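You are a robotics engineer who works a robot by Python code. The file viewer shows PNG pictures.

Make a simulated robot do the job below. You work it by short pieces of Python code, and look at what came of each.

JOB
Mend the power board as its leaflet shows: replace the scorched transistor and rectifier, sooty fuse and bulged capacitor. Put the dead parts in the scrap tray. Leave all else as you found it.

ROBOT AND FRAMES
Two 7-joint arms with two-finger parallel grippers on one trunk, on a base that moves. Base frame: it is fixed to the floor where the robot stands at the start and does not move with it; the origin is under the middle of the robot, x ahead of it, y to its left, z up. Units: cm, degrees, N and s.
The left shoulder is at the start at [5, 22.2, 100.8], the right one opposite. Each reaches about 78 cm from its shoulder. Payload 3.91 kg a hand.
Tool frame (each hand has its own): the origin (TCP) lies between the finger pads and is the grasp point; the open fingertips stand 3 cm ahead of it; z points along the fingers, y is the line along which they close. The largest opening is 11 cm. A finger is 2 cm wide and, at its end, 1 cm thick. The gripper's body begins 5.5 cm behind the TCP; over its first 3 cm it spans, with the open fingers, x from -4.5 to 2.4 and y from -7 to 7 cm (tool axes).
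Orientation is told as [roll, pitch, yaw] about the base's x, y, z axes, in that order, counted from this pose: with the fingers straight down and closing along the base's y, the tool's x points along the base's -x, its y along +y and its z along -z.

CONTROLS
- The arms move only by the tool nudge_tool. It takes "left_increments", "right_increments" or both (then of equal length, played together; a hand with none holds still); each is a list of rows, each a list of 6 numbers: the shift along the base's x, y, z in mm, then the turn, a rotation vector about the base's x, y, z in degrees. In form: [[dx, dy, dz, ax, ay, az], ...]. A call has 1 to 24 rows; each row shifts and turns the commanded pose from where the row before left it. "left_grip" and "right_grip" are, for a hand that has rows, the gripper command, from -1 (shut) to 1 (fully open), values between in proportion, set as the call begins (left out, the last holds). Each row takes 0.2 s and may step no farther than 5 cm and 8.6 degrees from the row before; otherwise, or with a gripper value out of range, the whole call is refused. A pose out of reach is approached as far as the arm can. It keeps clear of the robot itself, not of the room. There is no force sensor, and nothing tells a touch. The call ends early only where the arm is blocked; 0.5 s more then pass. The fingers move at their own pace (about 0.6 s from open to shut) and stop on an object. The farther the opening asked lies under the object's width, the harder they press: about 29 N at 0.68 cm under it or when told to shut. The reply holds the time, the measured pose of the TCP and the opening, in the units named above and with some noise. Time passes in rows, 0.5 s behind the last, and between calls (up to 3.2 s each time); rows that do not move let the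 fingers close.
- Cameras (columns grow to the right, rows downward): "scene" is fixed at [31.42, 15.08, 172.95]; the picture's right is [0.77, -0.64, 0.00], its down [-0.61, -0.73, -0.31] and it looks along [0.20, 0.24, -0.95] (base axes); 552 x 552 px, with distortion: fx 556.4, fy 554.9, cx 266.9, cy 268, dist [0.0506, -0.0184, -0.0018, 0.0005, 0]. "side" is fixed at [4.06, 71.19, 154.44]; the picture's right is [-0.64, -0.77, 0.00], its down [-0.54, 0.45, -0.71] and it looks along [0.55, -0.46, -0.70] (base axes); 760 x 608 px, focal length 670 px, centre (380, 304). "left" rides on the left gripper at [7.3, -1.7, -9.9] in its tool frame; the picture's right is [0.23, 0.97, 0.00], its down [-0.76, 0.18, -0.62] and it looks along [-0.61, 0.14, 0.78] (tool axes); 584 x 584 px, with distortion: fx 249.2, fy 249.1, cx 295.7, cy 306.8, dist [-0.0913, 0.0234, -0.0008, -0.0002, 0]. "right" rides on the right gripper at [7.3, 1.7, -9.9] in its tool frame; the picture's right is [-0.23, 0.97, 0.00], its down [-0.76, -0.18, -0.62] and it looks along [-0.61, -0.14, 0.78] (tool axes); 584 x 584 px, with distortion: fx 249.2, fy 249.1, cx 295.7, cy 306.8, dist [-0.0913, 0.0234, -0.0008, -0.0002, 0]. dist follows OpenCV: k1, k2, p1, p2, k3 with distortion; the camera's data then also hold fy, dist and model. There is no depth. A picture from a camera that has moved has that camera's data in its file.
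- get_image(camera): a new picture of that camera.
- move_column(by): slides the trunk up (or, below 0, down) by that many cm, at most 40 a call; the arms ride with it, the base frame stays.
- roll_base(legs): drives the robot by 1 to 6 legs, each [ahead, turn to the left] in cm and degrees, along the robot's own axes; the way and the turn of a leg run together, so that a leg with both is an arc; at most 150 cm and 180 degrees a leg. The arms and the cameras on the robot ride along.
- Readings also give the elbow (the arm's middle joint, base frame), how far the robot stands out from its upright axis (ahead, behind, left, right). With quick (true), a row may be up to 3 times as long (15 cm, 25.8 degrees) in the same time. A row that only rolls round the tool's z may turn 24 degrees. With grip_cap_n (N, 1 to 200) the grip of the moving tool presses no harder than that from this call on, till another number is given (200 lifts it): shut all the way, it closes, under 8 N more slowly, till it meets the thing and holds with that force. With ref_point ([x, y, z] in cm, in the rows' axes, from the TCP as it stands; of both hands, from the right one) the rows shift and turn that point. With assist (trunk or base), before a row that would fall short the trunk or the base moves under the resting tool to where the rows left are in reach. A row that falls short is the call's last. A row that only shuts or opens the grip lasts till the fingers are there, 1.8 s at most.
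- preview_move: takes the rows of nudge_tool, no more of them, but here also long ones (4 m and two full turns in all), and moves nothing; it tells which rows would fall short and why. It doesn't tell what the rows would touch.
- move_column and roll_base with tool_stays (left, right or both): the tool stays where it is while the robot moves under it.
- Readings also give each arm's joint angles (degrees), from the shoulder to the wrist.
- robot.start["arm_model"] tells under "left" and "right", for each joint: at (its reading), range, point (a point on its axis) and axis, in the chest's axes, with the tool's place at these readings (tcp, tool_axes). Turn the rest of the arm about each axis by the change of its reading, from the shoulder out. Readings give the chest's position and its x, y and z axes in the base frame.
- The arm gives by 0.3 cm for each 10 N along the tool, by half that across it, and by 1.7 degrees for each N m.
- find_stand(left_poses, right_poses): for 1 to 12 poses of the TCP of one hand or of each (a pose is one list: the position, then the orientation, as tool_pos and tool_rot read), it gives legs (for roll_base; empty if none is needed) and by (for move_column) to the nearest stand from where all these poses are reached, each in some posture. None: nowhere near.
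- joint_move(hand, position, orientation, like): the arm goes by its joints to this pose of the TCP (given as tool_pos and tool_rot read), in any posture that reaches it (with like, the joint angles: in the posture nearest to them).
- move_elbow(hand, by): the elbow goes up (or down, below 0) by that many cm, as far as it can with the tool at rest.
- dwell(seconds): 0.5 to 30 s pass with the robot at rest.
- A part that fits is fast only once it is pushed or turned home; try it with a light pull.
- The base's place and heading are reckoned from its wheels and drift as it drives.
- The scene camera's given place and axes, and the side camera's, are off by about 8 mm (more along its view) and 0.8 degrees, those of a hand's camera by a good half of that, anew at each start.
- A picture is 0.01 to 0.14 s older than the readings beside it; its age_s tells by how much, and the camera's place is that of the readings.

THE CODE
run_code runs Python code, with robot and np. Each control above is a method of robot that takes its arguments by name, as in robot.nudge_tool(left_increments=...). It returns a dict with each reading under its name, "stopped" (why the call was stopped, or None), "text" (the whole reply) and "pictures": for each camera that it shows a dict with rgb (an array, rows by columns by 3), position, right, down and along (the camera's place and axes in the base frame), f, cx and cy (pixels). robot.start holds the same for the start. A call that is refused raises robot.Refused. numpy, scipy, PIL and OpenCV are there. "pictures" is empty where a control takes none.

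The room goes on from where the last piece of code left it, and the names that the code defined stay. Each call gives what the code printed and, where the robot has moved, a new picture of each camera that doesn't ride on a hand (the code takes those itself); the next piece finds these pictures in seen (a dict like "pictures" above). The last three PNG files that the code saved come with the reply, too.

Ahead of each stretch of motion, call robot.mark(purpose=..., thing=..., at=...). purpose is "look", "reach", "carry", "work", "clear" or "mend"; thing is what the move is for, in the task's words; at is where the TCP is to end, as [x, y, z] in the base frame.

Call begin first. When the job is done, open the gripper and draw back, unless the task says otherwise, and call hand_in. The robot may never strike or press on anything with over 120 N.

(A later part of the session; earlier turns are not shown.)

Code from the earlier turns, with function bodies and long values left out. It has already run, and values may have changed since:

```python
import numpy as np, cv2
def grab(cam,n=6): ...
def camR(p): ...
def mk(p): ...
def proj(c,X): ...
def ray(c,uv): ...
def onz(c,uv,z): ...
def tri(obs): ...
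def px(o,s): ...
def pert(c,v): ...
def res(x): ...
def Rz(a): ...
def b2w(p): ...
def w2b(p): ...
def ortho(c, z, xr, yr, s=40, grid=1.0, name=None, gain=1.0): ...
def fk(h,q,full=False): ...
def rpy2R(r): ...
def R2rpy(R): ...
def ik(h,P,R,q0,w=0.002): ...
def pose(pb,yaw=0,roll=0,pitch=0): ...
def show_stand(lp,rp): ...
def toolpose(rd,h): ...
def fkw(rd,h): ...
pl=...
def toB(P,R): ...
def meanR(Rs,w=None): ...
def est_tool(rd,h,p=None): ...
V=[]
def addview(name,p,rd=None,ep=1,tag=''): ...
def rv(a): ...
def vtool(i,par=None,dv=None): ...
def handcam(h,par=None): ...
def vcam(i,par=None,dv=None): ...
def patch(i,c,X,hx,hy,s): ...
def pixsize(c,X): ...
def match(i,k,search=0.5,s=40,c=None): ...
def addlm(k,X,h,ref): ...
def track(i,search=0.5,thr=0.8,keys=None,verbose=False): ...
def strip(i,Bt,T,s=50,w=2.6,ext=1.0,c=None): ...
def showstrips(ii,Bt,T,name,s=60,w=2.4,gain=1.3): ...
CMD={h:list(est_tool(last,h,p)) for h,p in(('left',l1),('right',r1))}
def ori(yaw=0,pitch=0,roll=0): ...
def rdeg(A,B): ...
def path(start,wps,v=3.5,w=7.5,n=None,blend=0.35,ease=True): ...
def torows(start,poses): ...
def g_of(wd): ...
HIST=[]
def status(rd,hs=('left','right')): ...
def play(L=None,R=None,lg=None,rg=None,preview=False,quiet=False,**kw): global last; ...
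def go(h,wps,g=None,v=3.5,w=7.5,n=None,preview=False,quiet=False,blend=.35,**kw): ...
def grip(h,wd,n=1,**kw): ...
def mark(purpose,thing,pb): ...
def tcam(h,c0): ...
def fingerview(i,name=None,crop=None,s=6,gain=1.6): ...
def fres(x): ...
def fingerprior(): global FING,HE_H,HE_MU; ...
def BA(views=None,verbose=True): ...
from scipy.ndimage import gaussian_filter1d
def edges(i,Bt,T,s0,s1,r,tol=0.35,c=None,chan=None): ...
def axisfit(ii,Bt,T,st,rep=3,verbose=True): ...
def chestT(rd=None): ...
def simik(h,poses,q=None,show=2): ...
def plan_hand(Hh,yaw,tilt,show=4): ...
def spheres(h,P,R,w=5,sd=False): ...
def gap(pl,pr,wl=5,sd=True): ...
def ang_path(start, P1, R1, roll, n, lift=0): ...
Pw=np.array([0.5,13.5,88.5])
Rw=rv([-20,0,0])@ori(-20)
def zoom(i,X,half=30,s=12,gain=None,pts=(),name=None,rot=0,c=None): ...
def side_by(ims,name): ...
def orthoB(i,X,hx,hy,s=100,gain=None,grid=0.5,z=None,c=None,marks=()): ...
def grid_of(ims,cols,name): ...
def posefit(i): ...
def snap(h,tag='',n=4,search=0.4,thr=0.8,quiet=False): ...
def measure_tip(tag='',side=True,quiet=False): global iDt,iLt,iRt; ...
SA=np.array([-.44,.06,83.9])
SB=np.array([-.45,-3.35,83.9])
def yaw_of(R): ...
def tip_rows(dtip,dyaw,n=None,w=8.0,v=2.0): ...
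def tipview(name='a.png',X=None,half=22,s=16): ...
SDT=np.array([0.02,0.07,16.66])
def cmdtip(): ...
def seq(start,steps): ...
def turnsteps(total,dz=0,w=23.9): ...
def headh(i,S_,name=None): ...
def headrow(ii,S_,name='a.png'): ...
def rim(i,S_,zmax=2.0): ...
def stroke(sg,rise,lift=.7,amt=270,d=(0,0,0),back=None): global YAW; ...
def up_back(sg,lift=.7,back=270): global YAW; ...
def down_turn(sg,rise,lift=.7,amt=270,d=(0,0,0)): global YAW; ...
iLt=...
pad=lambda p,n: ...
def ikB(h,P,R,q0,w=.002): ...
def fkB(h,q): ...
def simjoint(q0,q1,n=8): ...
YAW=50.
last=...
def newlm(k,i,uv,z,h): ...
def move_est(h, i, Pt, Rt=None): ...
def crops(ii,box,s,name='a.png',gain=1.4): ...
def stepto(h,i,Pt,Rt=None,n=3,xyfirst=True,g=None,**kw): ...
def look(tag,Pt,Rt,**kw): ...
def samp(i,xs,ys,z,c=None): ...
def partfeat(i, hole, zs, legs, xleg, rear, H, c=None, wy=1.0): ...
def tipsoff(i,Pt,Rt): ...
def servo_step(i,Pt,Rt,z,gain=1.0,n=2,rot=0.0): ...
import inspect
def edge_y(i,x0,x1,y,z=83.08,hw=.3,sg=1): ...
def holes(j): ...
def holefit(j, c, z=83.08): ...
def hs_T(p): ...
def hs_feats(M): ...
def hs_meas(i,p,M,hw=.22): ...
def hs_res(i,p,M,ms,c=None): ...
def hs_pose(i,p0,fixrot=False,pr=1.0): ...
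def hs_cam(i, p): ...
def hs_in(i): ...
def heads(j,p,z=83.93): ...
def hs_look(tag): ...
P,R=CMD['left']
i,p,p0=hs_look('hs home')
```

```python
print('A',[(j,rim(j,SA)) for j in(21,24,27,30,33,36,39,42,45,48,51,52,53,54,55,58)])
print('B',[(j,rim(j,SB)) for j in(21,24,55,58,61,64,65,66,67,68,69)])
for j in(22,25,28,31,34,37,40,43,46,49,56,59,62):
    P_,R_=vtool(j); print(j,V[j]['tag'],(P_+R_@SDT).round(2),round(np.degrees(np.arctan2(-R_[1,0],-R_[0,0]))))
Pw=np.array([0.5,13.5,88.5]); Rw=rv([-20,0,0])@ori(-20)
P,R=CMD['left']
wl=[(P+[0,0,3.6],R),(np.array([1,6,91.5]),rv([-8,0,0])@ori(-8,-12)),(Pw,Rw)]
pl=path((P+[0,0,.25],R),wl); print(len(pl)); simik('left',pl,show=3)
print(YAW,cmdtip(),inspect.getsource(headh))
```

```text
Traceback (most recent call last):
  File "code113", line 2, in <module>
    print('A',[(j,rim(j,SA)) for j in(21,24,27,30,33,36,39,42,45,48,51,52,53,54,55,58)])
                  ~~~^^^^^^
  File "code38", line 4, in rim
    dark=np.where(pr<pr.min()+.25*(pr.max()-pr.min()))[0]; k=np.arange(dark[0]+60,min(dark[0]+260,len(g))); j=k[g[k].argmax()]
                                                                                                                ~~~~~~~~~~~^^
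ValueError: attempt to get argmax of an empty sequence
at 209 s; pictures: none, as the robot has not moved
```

```python
def rim_(j,S):
    try: return rim(j,S)
    except Exception: return None
print('A',[(j,rim_(j,SA)) for j in(24,27,30,33,36,39,42,45,48,51,52,53,54)])
print('B',[(j,rim_(j,SB)) for j in(58,61,64,65,66,67,68,69)])
for j in(22,25,28,31,34,37,40,43,46,49,56,59,62):
    P_,R_=vtool(j); print(j,V[j]['tag'],(P_+R_@SDT).round(2),round(np.degrees(np.arctan2(-R_[1,0],-R_[0,0]))))
Pw=np.array([0.5,13.5,88.5]); Rw=rv([-20,0,0])@ori(-20)
P,R=CMD['left']
wl=[(P+[0,0,3.6],R),(np.array([1,6,91.5]),rv([-8,0,0])@ori(-8,-12)),(Pw,Rw)]
pl=path((P+[0,0,.25],R),wl); print(len(pl)); simik('left',pl,show=3)
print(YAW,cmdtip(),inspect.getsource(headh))
headrow([24,27,33,36,39,42,45,48,51,52,53,54],SA,'a.png'); headrow([58,61,64,65,66,67,68,69],SB,'b.png')
for n,(rd,cm) in enumerate(HIST):
    if 40<rd['t']<125:
        P_,R_=est_tool(rd,'right'); t=cm['right'][0]+cm['right'][1]@SDT
        print(n,rd['t'],t.round(2),round(np.degrees(np.arctan2(-cm['right'][1][1,0],-cm['right'][1][0,0]))),'err',(P_-cm['right'][0]).round(2),rdeg(cm['right'][1],R_).round(1),rd['right_joint angles'][6])
```

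```text
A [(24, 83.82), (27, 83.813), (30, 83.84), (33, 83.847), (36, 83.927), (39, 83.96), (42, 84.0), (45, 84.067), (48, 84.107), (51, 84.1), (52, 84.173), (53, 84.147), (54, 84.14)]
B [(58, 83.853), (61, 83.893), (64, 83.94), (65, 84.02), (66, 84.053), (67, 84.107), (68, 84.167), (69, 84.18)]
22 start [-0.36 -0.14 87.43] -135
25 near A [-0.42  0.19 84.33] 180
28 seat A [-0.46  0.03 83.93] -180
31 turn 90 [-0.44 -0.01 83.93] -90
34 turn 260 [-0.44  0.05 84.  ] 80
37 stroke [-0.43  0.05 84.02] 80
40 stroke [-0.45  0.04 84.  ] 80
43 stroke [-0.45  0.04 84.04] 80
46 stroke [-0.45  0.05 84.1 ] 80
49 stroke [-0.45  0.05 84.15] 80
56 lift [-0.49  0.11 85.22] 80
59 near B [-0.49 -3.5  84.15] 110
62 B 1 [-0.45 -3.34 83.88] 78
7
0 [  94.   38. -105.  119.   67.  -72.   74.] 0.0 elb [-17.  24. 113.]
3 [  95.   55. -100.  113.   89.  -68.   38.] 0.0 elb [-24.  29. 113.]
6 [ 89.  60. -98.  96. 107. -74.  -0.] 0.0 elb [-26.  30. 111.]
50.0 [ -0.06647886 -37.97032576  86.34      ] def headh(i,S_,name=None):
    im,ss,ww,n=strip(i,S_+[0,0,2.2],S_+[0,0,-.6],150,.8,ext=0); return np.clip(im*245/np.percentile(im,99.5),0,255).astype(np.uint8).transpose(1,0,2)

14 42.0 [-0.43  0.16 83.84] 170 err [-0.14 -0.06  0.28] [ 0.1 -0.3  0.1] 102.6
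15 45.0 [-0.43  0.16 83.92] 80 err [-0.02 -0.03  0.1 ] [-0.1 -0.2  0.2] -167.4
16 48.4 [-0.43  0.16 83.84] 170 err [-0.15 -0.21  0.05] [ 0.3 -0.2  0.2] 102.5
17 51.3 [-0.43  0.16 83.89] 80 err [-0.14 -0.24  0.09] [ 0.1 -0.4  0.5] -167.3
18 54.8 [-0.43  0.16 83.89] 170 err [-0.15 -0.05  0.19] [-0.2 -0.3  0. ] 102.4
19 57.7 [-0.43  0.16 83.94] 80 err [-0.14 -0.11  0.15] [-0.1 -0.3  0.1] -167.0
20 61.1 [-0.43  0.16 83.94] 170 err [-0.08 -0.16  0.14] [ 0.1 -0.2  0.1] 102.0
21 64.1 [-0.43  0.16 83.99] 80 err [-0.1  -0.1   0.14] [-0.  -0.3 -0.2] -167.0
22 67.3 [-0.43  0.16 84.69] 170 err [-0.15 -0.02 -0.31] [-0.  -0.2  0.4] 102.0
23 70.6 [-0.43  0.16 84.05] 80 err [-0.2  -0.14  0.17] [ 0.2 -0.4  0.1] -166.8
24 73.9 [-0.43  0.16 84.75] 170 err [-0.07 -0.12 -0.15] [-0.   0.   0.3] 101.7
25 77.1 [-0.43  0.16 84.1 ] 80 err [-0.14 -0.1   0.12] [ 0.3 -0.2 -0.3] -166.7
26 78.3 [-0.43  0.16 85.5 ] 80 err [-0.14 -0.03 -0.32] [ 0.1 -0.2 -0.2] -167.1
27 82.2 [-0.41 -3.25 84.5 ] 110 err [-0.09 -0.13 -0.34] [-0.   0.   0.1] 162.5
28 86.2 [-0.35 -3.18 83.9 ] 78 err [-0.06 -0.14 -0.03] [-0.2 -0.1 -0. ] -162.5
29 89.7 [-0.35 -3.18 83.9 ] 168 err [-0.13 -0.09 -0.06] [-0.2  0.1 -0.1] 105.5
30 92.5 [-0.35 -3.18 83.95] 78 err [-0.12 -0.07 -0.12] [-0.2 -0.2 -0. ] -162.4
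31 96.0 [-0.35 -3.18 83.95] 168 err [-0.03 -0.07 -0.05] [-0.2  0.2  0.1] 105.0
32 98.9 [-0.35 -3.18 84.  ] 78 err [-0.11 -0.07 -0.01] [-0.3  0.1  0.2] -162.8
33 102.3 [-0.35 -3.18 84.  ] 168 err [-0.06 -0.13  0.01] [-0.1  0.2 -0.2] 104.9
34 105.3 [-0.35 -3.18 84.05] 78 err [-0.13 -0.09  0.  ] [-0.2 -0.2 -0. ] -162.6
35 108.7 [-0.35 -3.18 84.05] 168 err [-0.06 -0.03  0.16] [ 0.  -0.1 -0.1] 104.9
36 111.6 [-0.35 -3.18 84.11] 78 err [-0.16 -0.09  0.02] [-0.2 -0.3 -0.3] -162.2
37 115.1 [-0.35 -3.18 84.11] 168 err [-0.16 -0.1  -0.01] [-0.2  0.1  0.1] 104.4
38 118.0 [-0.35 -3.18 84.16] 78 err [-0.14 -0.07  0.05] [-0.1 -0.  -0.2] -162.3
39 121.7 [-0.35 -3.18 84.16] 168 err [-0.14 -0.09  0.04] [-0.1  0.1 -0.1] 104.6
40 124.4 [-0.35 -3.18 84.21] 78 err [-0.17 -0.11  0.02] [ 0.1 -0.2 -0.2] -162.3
at 209 s; pictures: b.png
```

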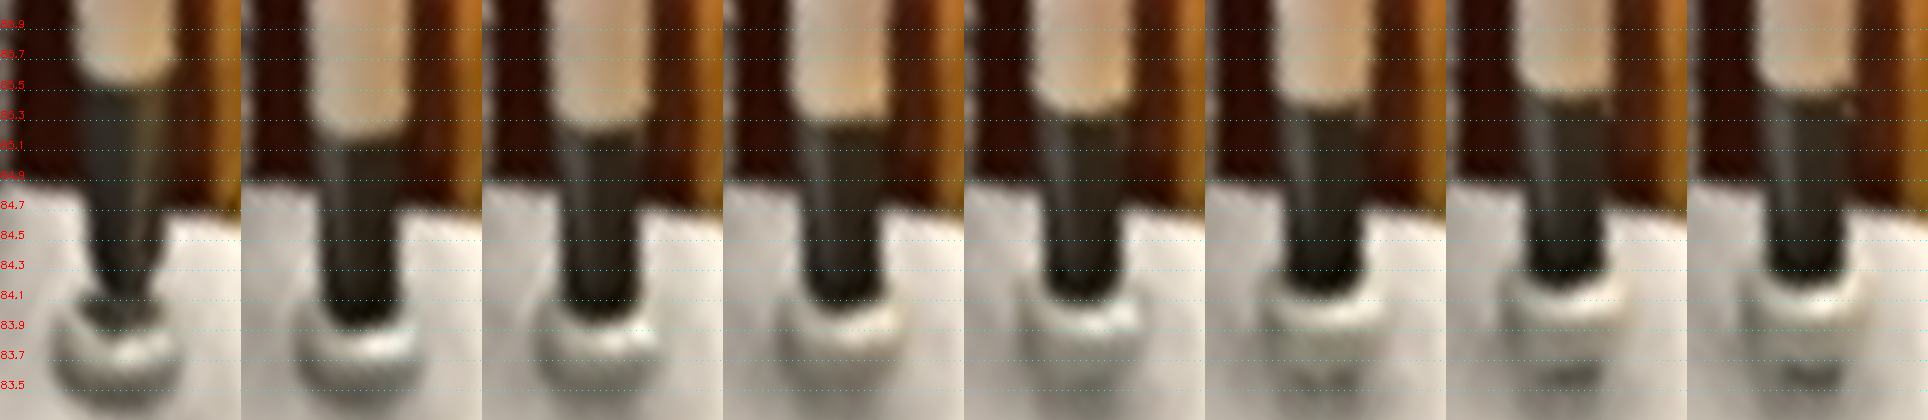

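```python
P,R=CMD['left']
mark('clear','heat sink',P+[0,0,2.6])
play(L=[(P+[0,0,.2],R),(P+[0,0,.25],R),(P+[0,0,.9],R),(P+[0,0,2.4],R)],lg=7.4,quiet=True)
iH16=snap('left','hs released'); p,n,e=hs_pose(iH16,np.zeros(6),pr=1); print(p.round(3),n,round(e,2),last['left_gripper_width'])
crops([72,iH16],(200,130,420,340),3.3,'b.png')
P,R=CMD['left']
wl=[(P+[0,0.3,1.6],R),(np.array([1,6.5,91.3]),rv([-9,0,0])@ori(-9,-11)),(Pw,Rw)]
pl=path((P,R),wl,v=2.6,w=5)
Pr,Rr=CMD['right']; Rb=ori(76); tb=np.array([-.35,-3.2,85.45])
wr=[(np.array([0,-35,104.7]),ori(51)),(np.array([-.4,-6,104.7]),ori(74)),(tb-Rb@SDT+[0,0,1.6],Rb),(tb-Rb@SDT,Rb)]
prr=path((Pr,Rr),wr,v=3.6)
print(len(pl),len(prr)); simik('right',prr,show=3)
print([round(gap(pl[min(k,len(pl)-1)],prr[k],5),1) for k in range(len(prr))]); print([ (q[0]+q[1]@SDT).round(1).tolist() for q in prr])
play(L=pl,R=prr,preview=True)
```

```text
view 139 left hs released marks 30 px 0.1 [-0.01  0.    0.07  0.03 -0.03  0.  ]
[-0.048 -0.053  0.013 -0.174  0.259  0.035] 45 0.05 7.41
9 12
0 [  95.   62.  -71.  126.  -73.  108. -152.] 0.0 elb [ -7. -63. 114.]
3 [  98.   41.  -73.  118.  -74.  106. -145.] 0.0 elb [ -1. -54. 115.]
6 [  99.   22.  -76.  105.  -78.  104. -148.] 0.0 elb [  2. -44. 116.]
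9 [ 100.    3.  -79.   85.  -81.  103. -157.] 0.0 elb [  1. -35. 117.]
11 [  98.   -3.  -81.   78.  -84.  100. -161.] 0.0 elb [  0. -32. 116.]
[23.2, 22.7, 22.7, 22.7, 22.4, 21.9, 21.3, 20.4, 18.1, 14.8, 12.0, 11.4]
[[-0.1, -36.5, 87.2], [-0.1, -33.3, 87.9], [-0.1, -30.0, 88.0], [-0.2, -26.6, 88.0], [-0.2, -23.3, 88.0], [-0.3, -19.9, 88.0], [-0.3, -16.6, 88.0], [-0.4, -13.2, 88.0], [-0.4, -9.8, 88.0], [-0.4, -6.5, 87.9], [-0.4, -3.7, 86.8], [-0.4, -3.2, 85.4]]
preview: every row is in reach
at 210 s; pictures: scene, side, b.png
```

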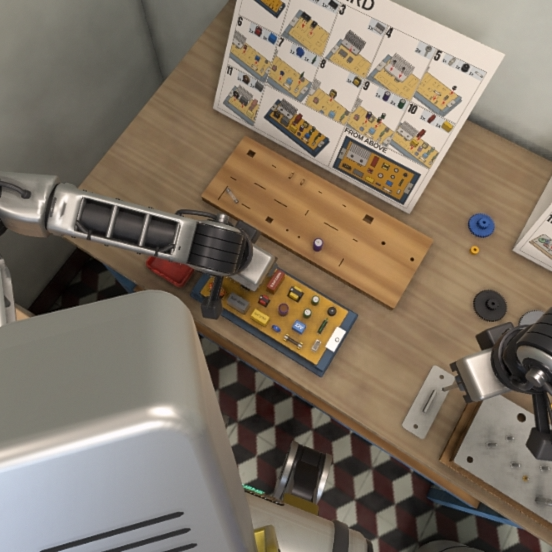

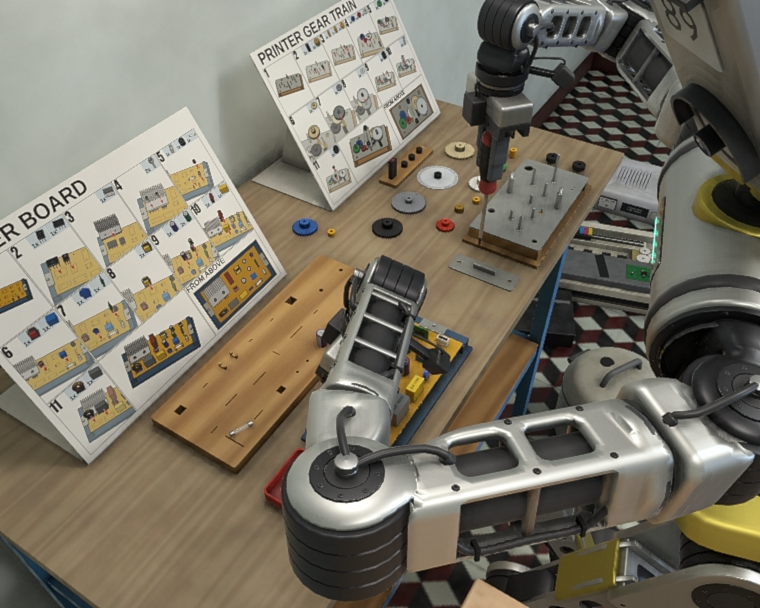

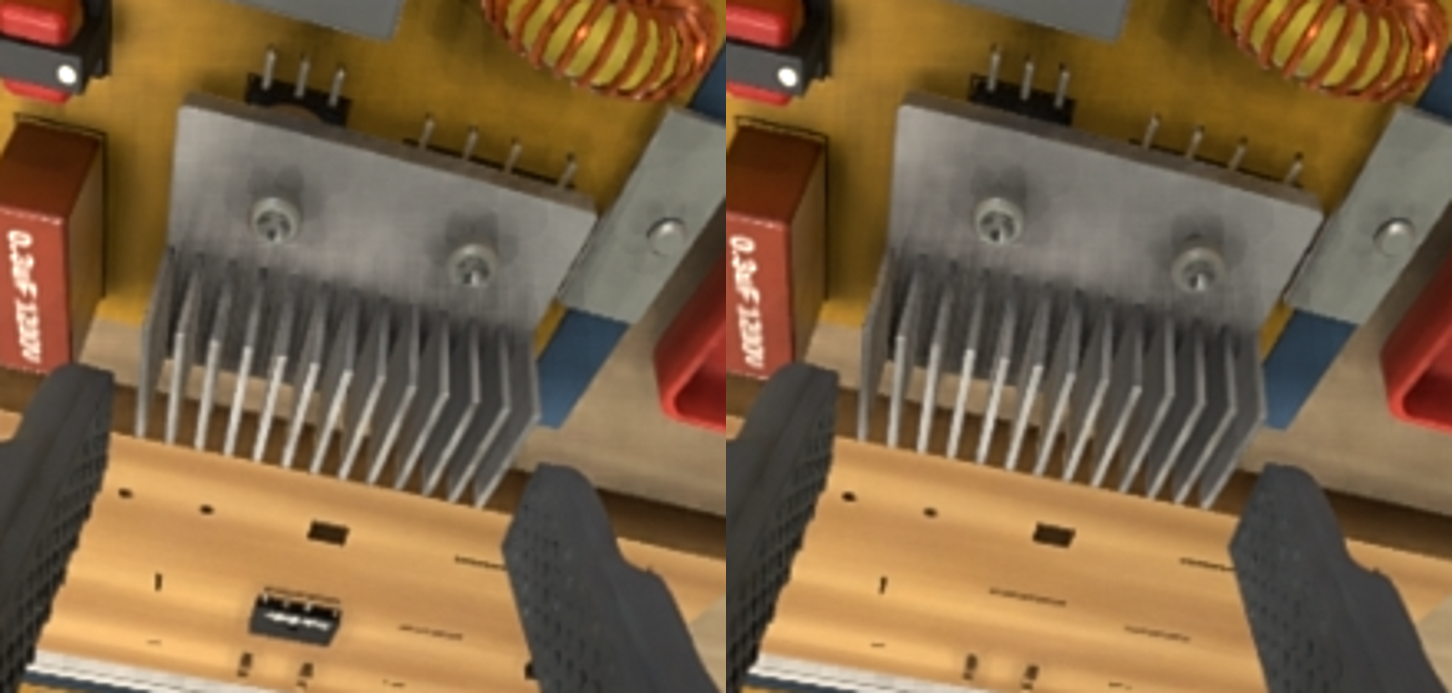

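```python
mark('reach','heat sink screw',prr[-1][0])
play(L=pl,R=prr,lg=5); YAW=76
tipm=measure_tip('over B'); print(cmdtip())
tipview('a.png',half=26,s=12)
headrow([69,iLt],SB,'b.png')
```

```text
left B [ 0.28 13.5  88.48] err [-0.22 -0.   -0.02] [-0.2  0.1  0. ] w 5.03 q [89.1, 60.1, -98.9, 96.2, 107.8, -72.9, -0.5] elb [-27.  30. 111.]
right B [ -0.3   -3.29 101.56] err [-0.02 -0.1  -0.55] [-0.  -0.1  0.1] w 2.9 q [97.8, -2.9, -82.1, 79.0, -83.9, 98.9, -160.8] elb [  0. -32. 116.]
t 213.3 chest [16.41, 9.75, 111.6] stopped None
over B tip [-0.275 -3.362 85.014] in tool [ 0.06  0.02 16.59] butt [ 0.27 -0.12 -4.08] tcp-cmd [-0.04 -0.1  -0.5 ] cmd tip z 85.45
[-0.35 -3.2  85.45]
at 213 s; pictures: scene, side, a.png, b.png
```

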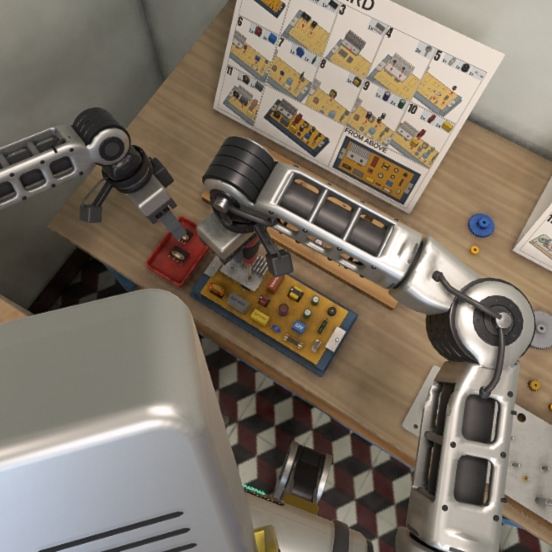

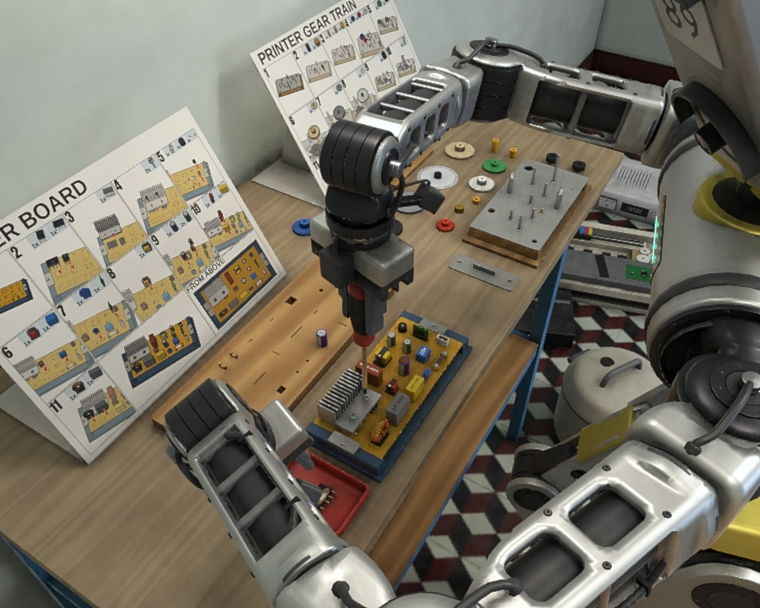

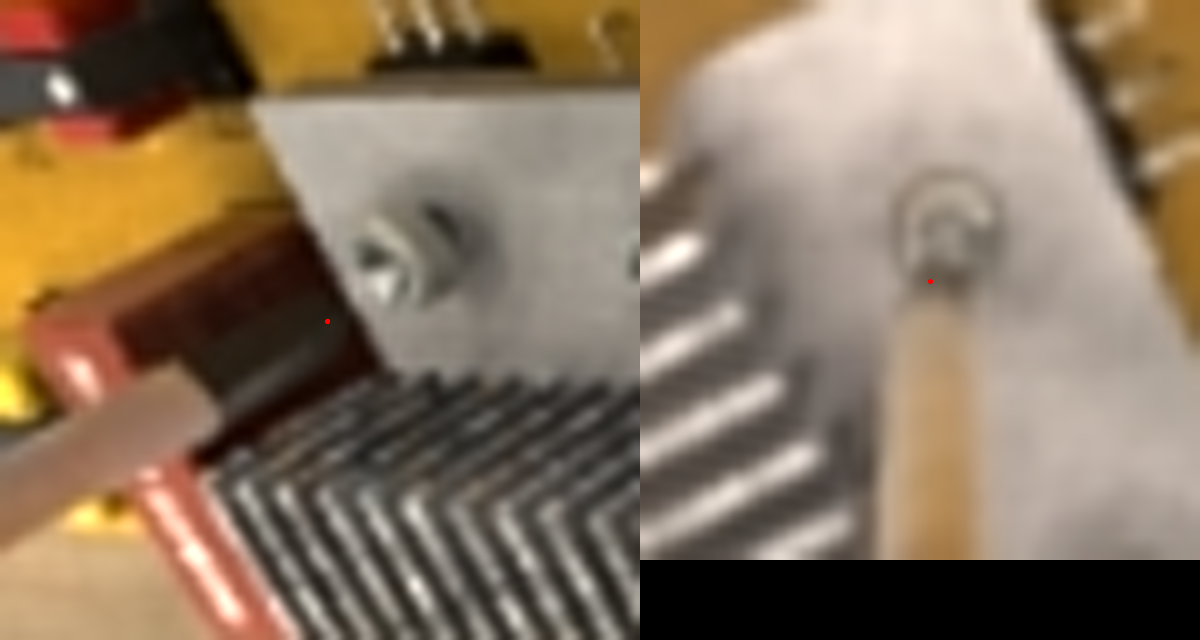

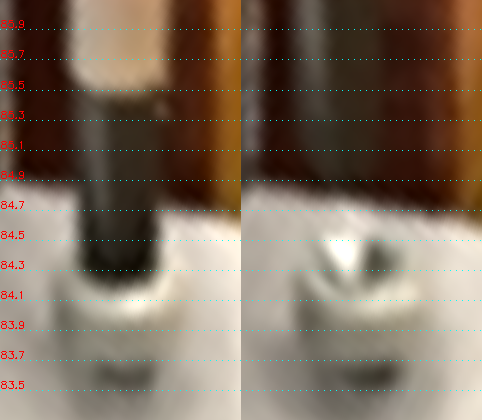

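```python
mark('work','heat sink screw',CMD['right'][0]+[-.13,0,-1.2])
play(R=seq(CMD['right'],[([-.13,0,-.45],0),([0,0,-.45],0),([0,0,-.28],0)]),quiet=True)
tipm=measure_tip('seat B'); iB0=iLt; print('rim',rim_(iLt,SB))
ok=np.hypot(*(tipm[:2]-SB[:2]))<.12 and tipm[2]<84.33
if ok:
    play(R=seq(CMD['right'],turnsteps(-270,-.052)),quiet=True); YAW-=270
    status(last,['right']); iB=[iB0,snap('left','tight B',quiet=True)]; print('rim',rim_(iB[-1],SB))
    headrow([69]+iB,SB,'b.png')
else: tipview()
```

```text
seat B tip [-0.472 -3.421 84.201] in tool [ 0.11  0.03 16.6 ] butt [ 0.3  -0.11 -4.08] tcp-cmd [-0.11 -0.12 -0.13] cmd tip z 84.27
rim 84.173
right B [ -0.56  -3.26 100.77] err [-0.08 -0.13 -0.11] [-0.2 -0.3  0.2] w 2.9 q [108.6, -2.8, -96.9, 79.9, -70.5, 86.1, 107.0] elb [ -1. -32. 121.]
t 216.8 chest [16.49, 9.82, 111.96] stopped None
rim 84.12
at 217 s; pictures: scene, side, b.png
```

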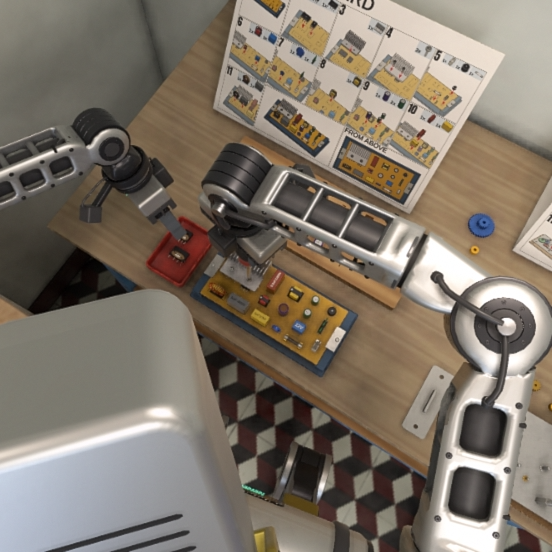

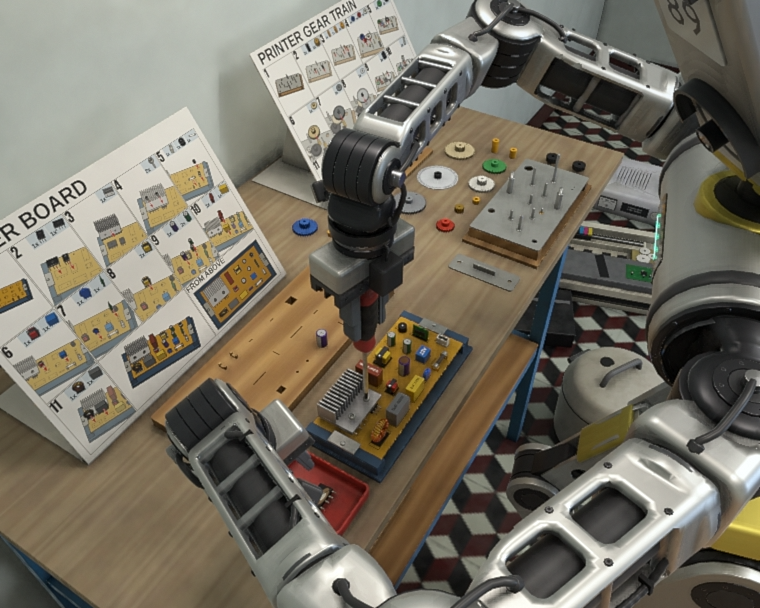

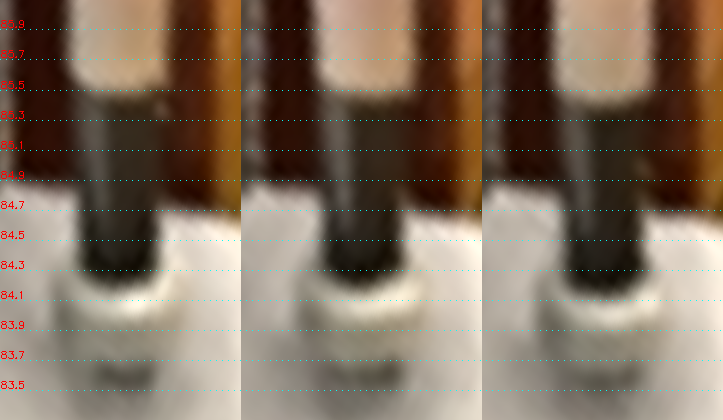

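```python
for k in range(4):
    stroke(-1,-.052,lift=.75,d=(0.02,0.02,0) if k==0 else (0,0,0))
    iB.append(snap('left','tight B',quiet=True)); P_,R_=est_tool(last,'right'); r=rim_(iB[-1],SB)
    print(k,'rim',r,'err',(P_-CMD['right'][0]).round(2),rdeg(CMD['right'][1],R_).round(1),last['right_joint angles'],last['right_gripper_width'])
    if r is None or r>rim_(iB[-2],SB)-.01: print('no progress'); break
headrow(iB+[58,61],SB,'b.png')
```

```text
0 rim 84.06 err [ 0.02 -0.08 -0.08] [-0.3  0.   0.2] [106.4, -2.8, -94.6, 79.3, -72.8, 88.3, 107.3] 2.9
1 rim 84.02 err [-0.05 -0.19  0.01] [-0.2 -0.3  0.3] [106.5, -2.5, -93.8, 79.8, -73.3, 88.8, 107.7] 2.9
2 rim 83.953 err [ 0.01 -0.11 -0.03] [-0.5 -0.1 -0. ] [104.5, -2.8, -91.6, 79.1, -75.5, 91.0, 108.2] 2.9
3 rim 83.913 err [-0.05 -0.03 -0.  ] [-0.5 -0.2  0. ] [103.3, -2.8, -90.2, 79.2, -76.9, 92.1, 108.5] 2.9
at 242 s; pictures: scene, side, b.png
```

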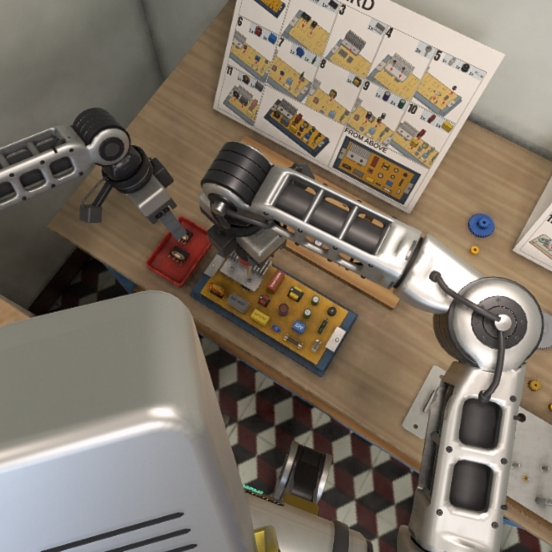

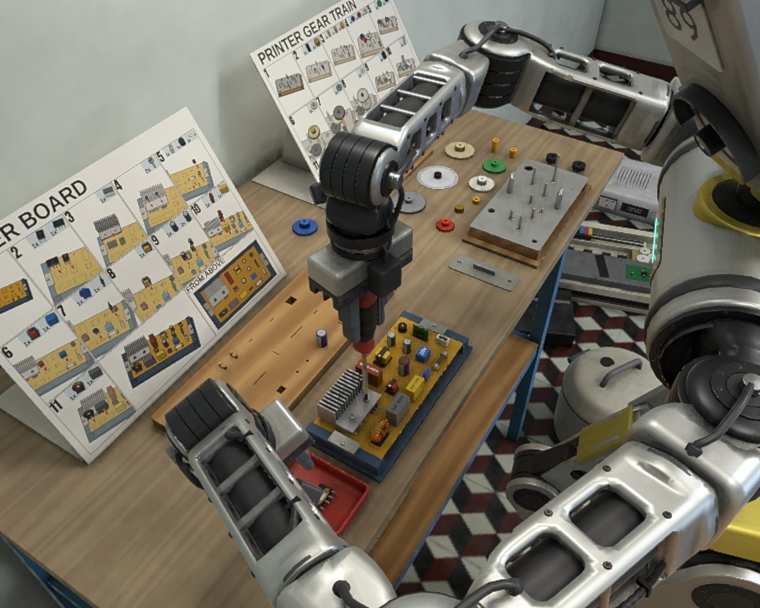

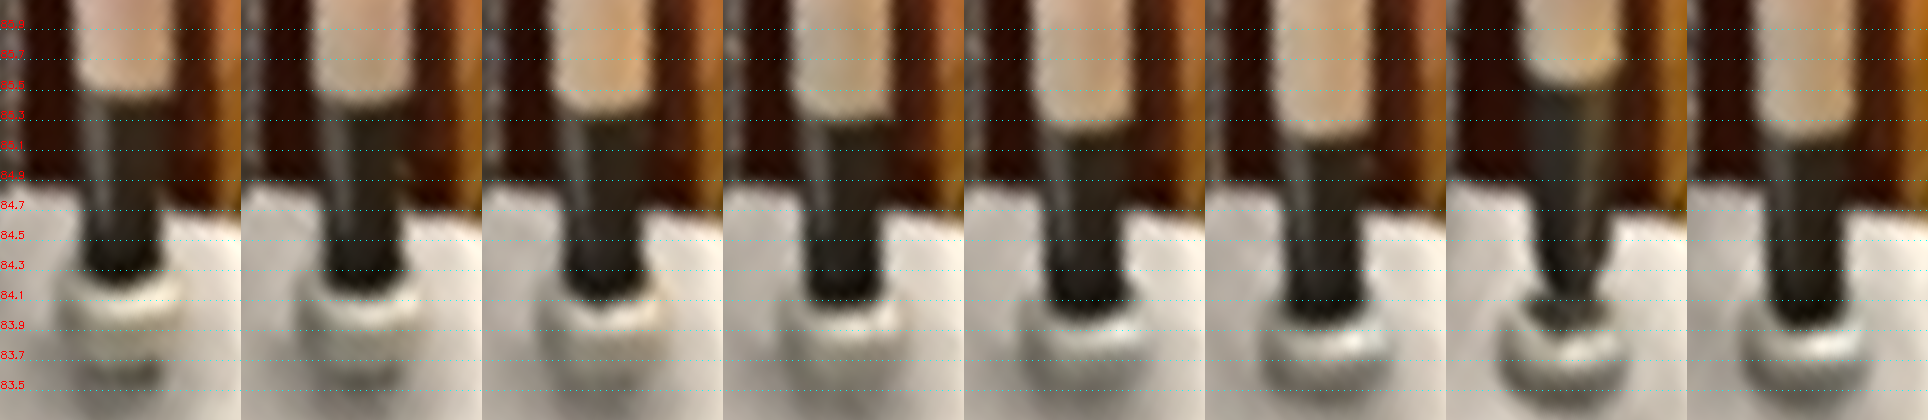

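```python
iR=[addview('right',grab('right',3),last,1,'handle')]
for k in range(2):
    stroke(-1,-.052 if k==0 else -.035,lift=.75)
    iB.append(snap('left','tight B',quiet=True)); iR.append(addview('right',grab('right',3),last,1,'handle')); P_,R_=est_tool(last,'right'); r=rim_(iB[-1],SB)
    print(k,'rim',r,'err',(P_-CMD['right'][0]).round(2),rdeg(CMD['right'][1],R_).round(1),last['right_joint angles'],last['right_gripper_width'])
headrow(iB[-3:]+[58,61],SB,'b.png'); crops(iR,(190,60,400,400),2,'a.png')
```

```text
0 rim 83.86 err [ 0.08 -0.01 -0.06] [-0.5  0.1  0.1] [102.6, -2.9, -89.6, 78.9, -77.5, 92.7, 108.3] 2.9
1 rim 83.807 err [ 0.1  -0.14 -0.09] [-0.4  0.1  0.2] [101.1, -2.7, -88.0, 79.1, -79.2, 93.9, 108.6] 2.9
at 255 s; pictures: scene, side, b.png, a.png
```

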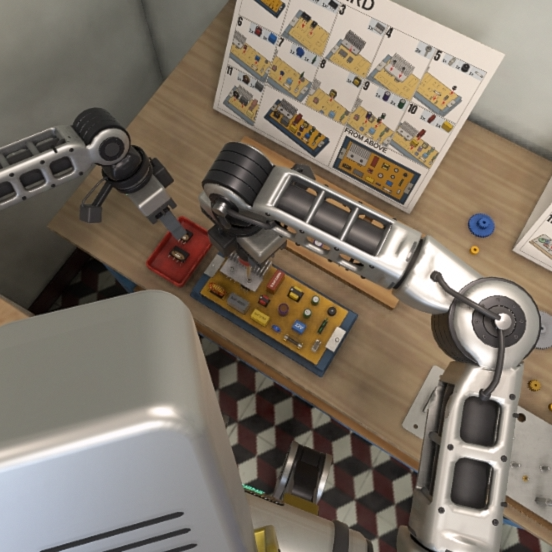

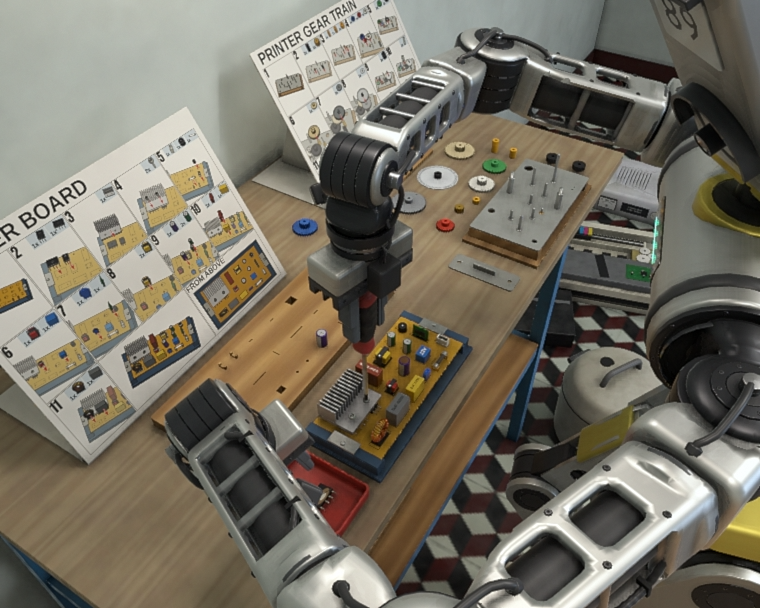

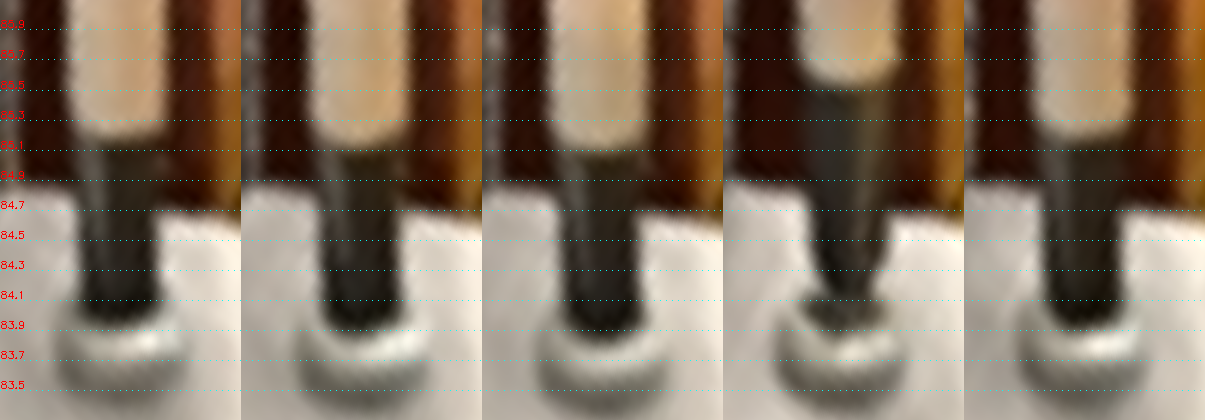

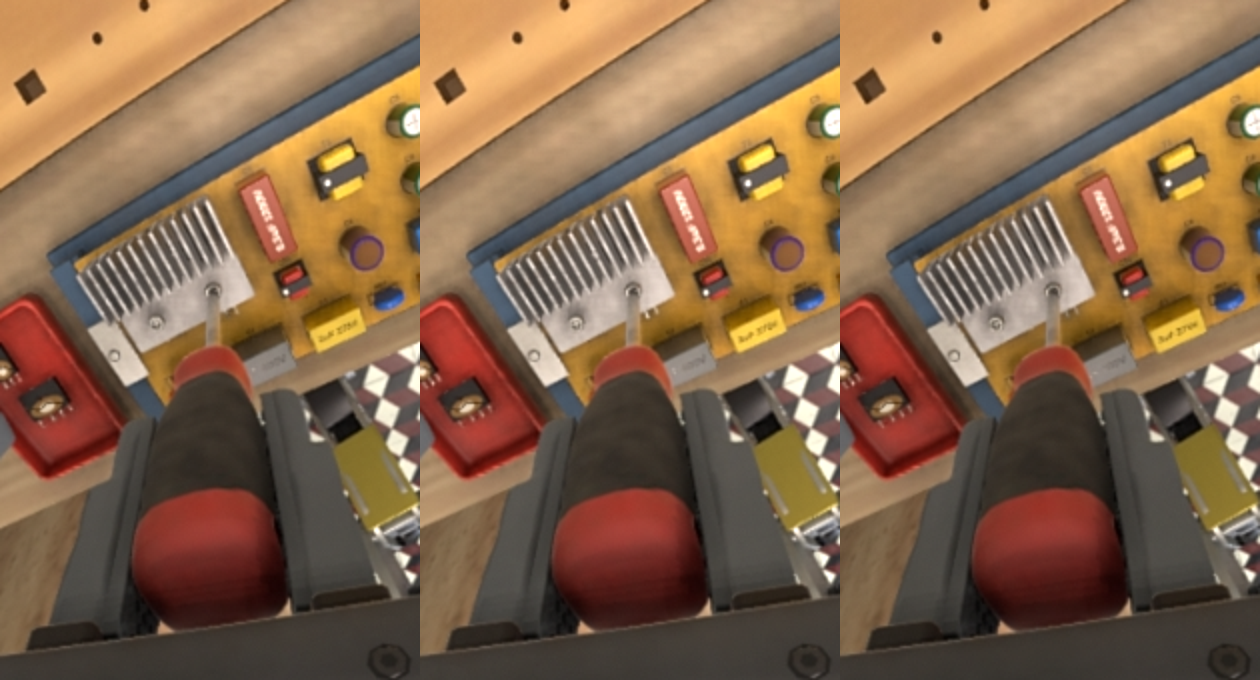

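```python
def prof(j,S_,hw=.3):
    im,ss,ww,n=strip(j,S_+[0,0,2.2],S_+[0,0,-.9],200,hw,ext=0); return S_[2]+2.2-ss, im.mean((0,2))
import matplotlib
```

```text
Traceback (most recent call last):
  File "code120", line 4, in <module>
    import matplotlib
ModuleNotFoundError: No module named 'matplotlib'
at 255 s; pictures: none, as the robot has not moved
```

```python
def prof(j,S_,hw=.3):
    im,ss,ww,n=strip(j,S_+[0,0,2.2],S_+[0,0,-.9],200,hw,ext=0); return S_[2]+2.2-ss, im.mean((0,2))
def feat(j,S_):
    z,p=prof(j,S_,.15); g=gaussian_filter1d(p,6,order=1); m=(z>84.95)&(z<85.7); sh=z[m][g[m].argmin()]
    z,p=prof(j,S_,.25); g=gaussian_filter1d(p,6,order=1); m=(z>83.6)&(z<84.1); lo=z[m][g[m].argmin()]; m=(z>83.3)&(z<83.6); bo=z[m][g[m].argmax()]
    return round(sh,3),rim_(j,S_),round(lo,3),round(bo,3)
iX=snap('left','tight B',n=10,quiet=True)
for j in [17,21,24,27,55,58,61,64,65]+iB+[iX]: print(j,feat(j,SB))
headrow([17,24,55,58,iB[-2],iX],SB,'b.png')
```

```text
17 (np.float64(85.105), 84.72, np.float64(83.63), np.float64(83.33))
21 (np.float64(85.135), 84.753, np.float64(83.66), np.float64(83.36))
24 (np.float64(84.955), 84.747, np.float64(83.66), np.float64(83.365))
27 (np.float64(84.955), 84.753, np.float64(83.66), np.float64(83.365))
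55 (np.float64(84.955), 84.753, np.float64(83.655), np.float64(83.365))
58 (np.float64(85.545), 83.853, np.float64(83.65), np.float64(83.355))
61 (np.float64(85.19), 83.893, np.float64(83.71), np.float64(83.38))
64 (np.float64(85.245), 83.94, np.float64(83.755), np.float64(83.42))
65 (np.float64(85.3), 84.02, np.float64(83.81), np.float64(83.3))
143 (np.float64(85.47), 84.173, np.float64(83.995), np.float64(83.52))
146 (np.float64(85.415), 84.12, np.float64(83.935), np.float64(83.49))
147 (np.float64(85.355), 84.06, np.float64(83.89), np.float64(83.3))
148 (np.float64(85.305), 84.02, np.float64(83.84), np.float64(83.3))
149 (np.float64(85.24), 83.953, np.float64(83.775), np.float64(83.3))
150 (np.float64(85.19), 83.913, np.float64(83.72), np.float64(83.39))
152 (np.float64(85.13), 83.86, np.float64(83.66), np.float64(83.355))
154 (np.float64(85.105), 83.807, np.float64(83.615), np.float64(83.32))
156 (np.float64(85.105), 83.813, np.float64(83.615), np.float64(83.325))
at 255 s; pictures: b.png
```

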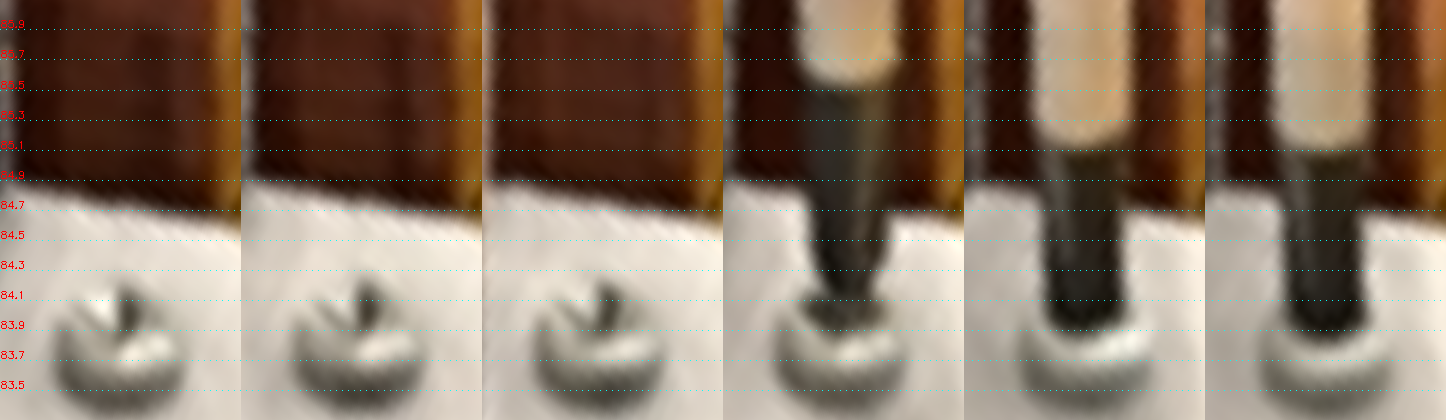

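```python
stroke(-1,-.02,lift=.75,amt=180)
iB.append(snap('left','tight B',n=8,quiet=True)); iR.append(addview('right',grab('right',3),last,1,'handle')); P_,R_=est_tool(last,'right')
print(feat(iB[-1],SB),'err',(P_-CMD['right'][0]).round(2),rdeg(CMD['right'][1],R_).round(1),last['right_joint angles'],last['right_gripper_width'],YAW)
headrow(iB[-3:]+[58],SB,'b.png'); crops(iR[-2:],(190,60,400,400),2,'a.png')
```

```text
(np.float64(85.11), 83.84, np.float64(83.62), np.float64(83.32)) err [-0.12 -0.16 -0.04] [-0.3 -0.3  0.3] [101.2, -2.6, -88.0, 79.7, -79.5, 93.7, 108.9] 2.9 -194
at 260 s; pictures: scene, side, b.png, a.png
```

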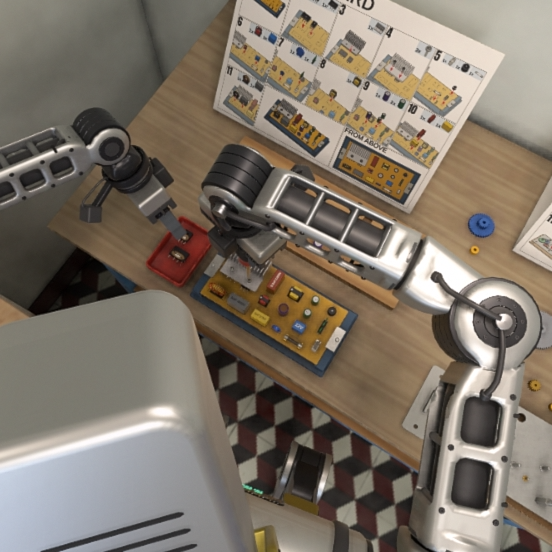

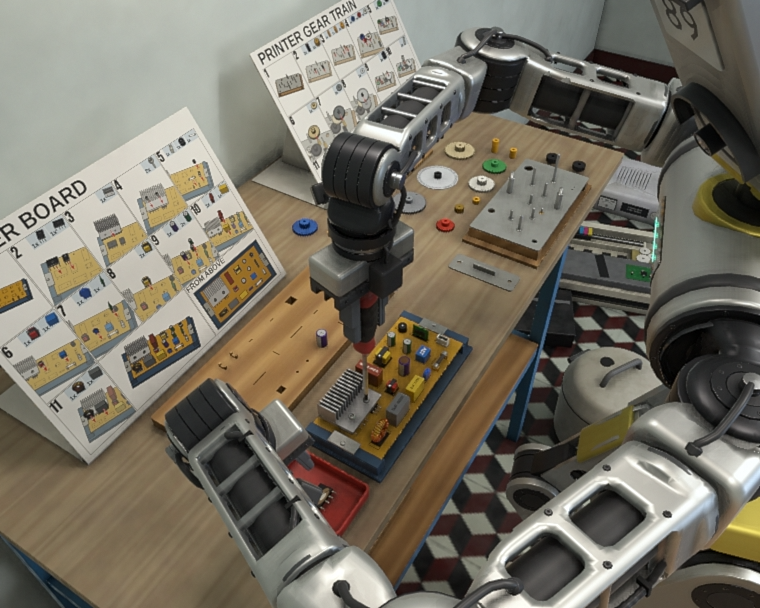

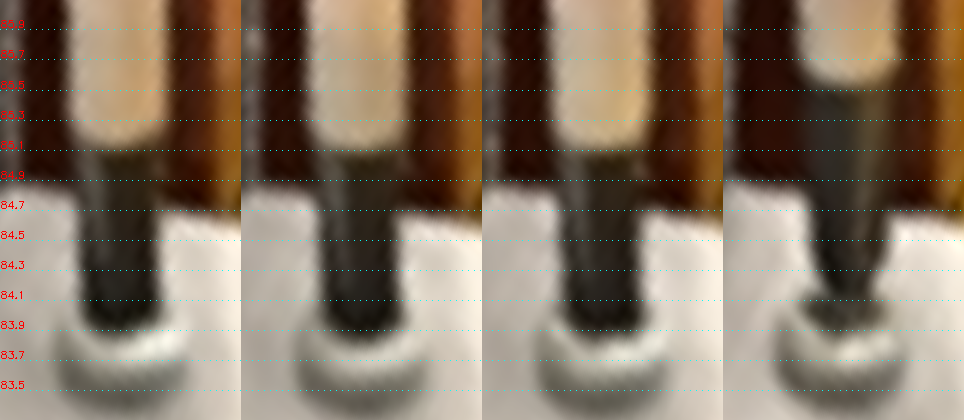

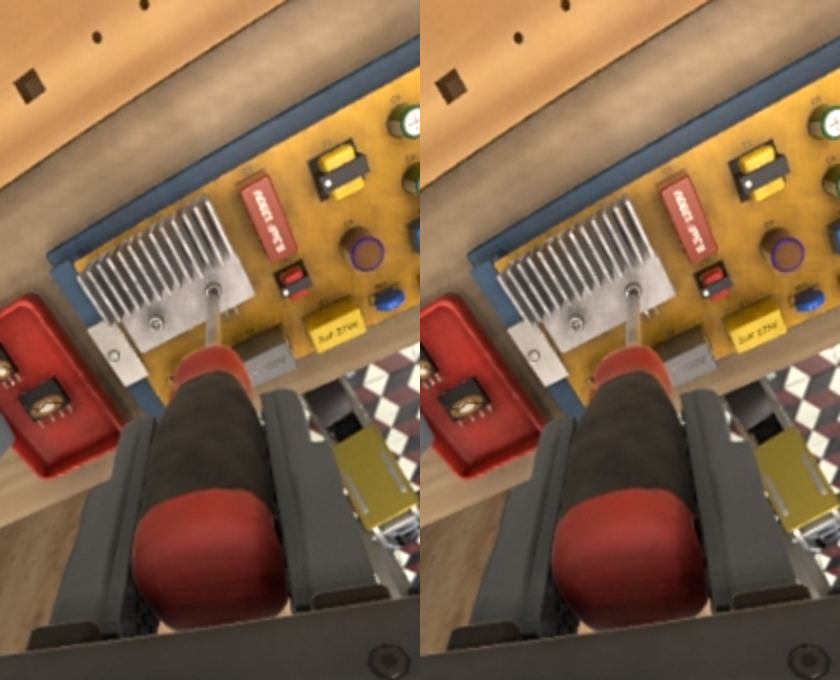

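```python
t=cmdtip(); print(t)
mark('reach','second heat sink screw',CMD['right'][0]+[0,3.4,1.3])
play(R=seq(CMD['right'],[([0,0,.7],0),([0,1.1,.6],7),([0,1.7,0],8),([0,.6,0],8)]+turnsteps(247)),quiet=True); YAW+=270
tipm=measure_tip('over A'); print(cmdtip(),last['right_joint angles'])
tipview('a.png',half=26,s=12)
```

```text
[-0.46  -3.18  83.903]
over A tip [-0.525 -0.019 85.058] in tool [ 0.16  0.04 16.62] butt [ 0.07 -0.17 -4.08] tcp-cmd [-0.1  -0.1  -0.18] cmd tip z 85.2
[-0.46   0.22  85.203] [97.3, -10.1, -80.7, 69.3, -86.2, 100.0, -163.0]
at 263 s; pictures: scene, side, a.png
```

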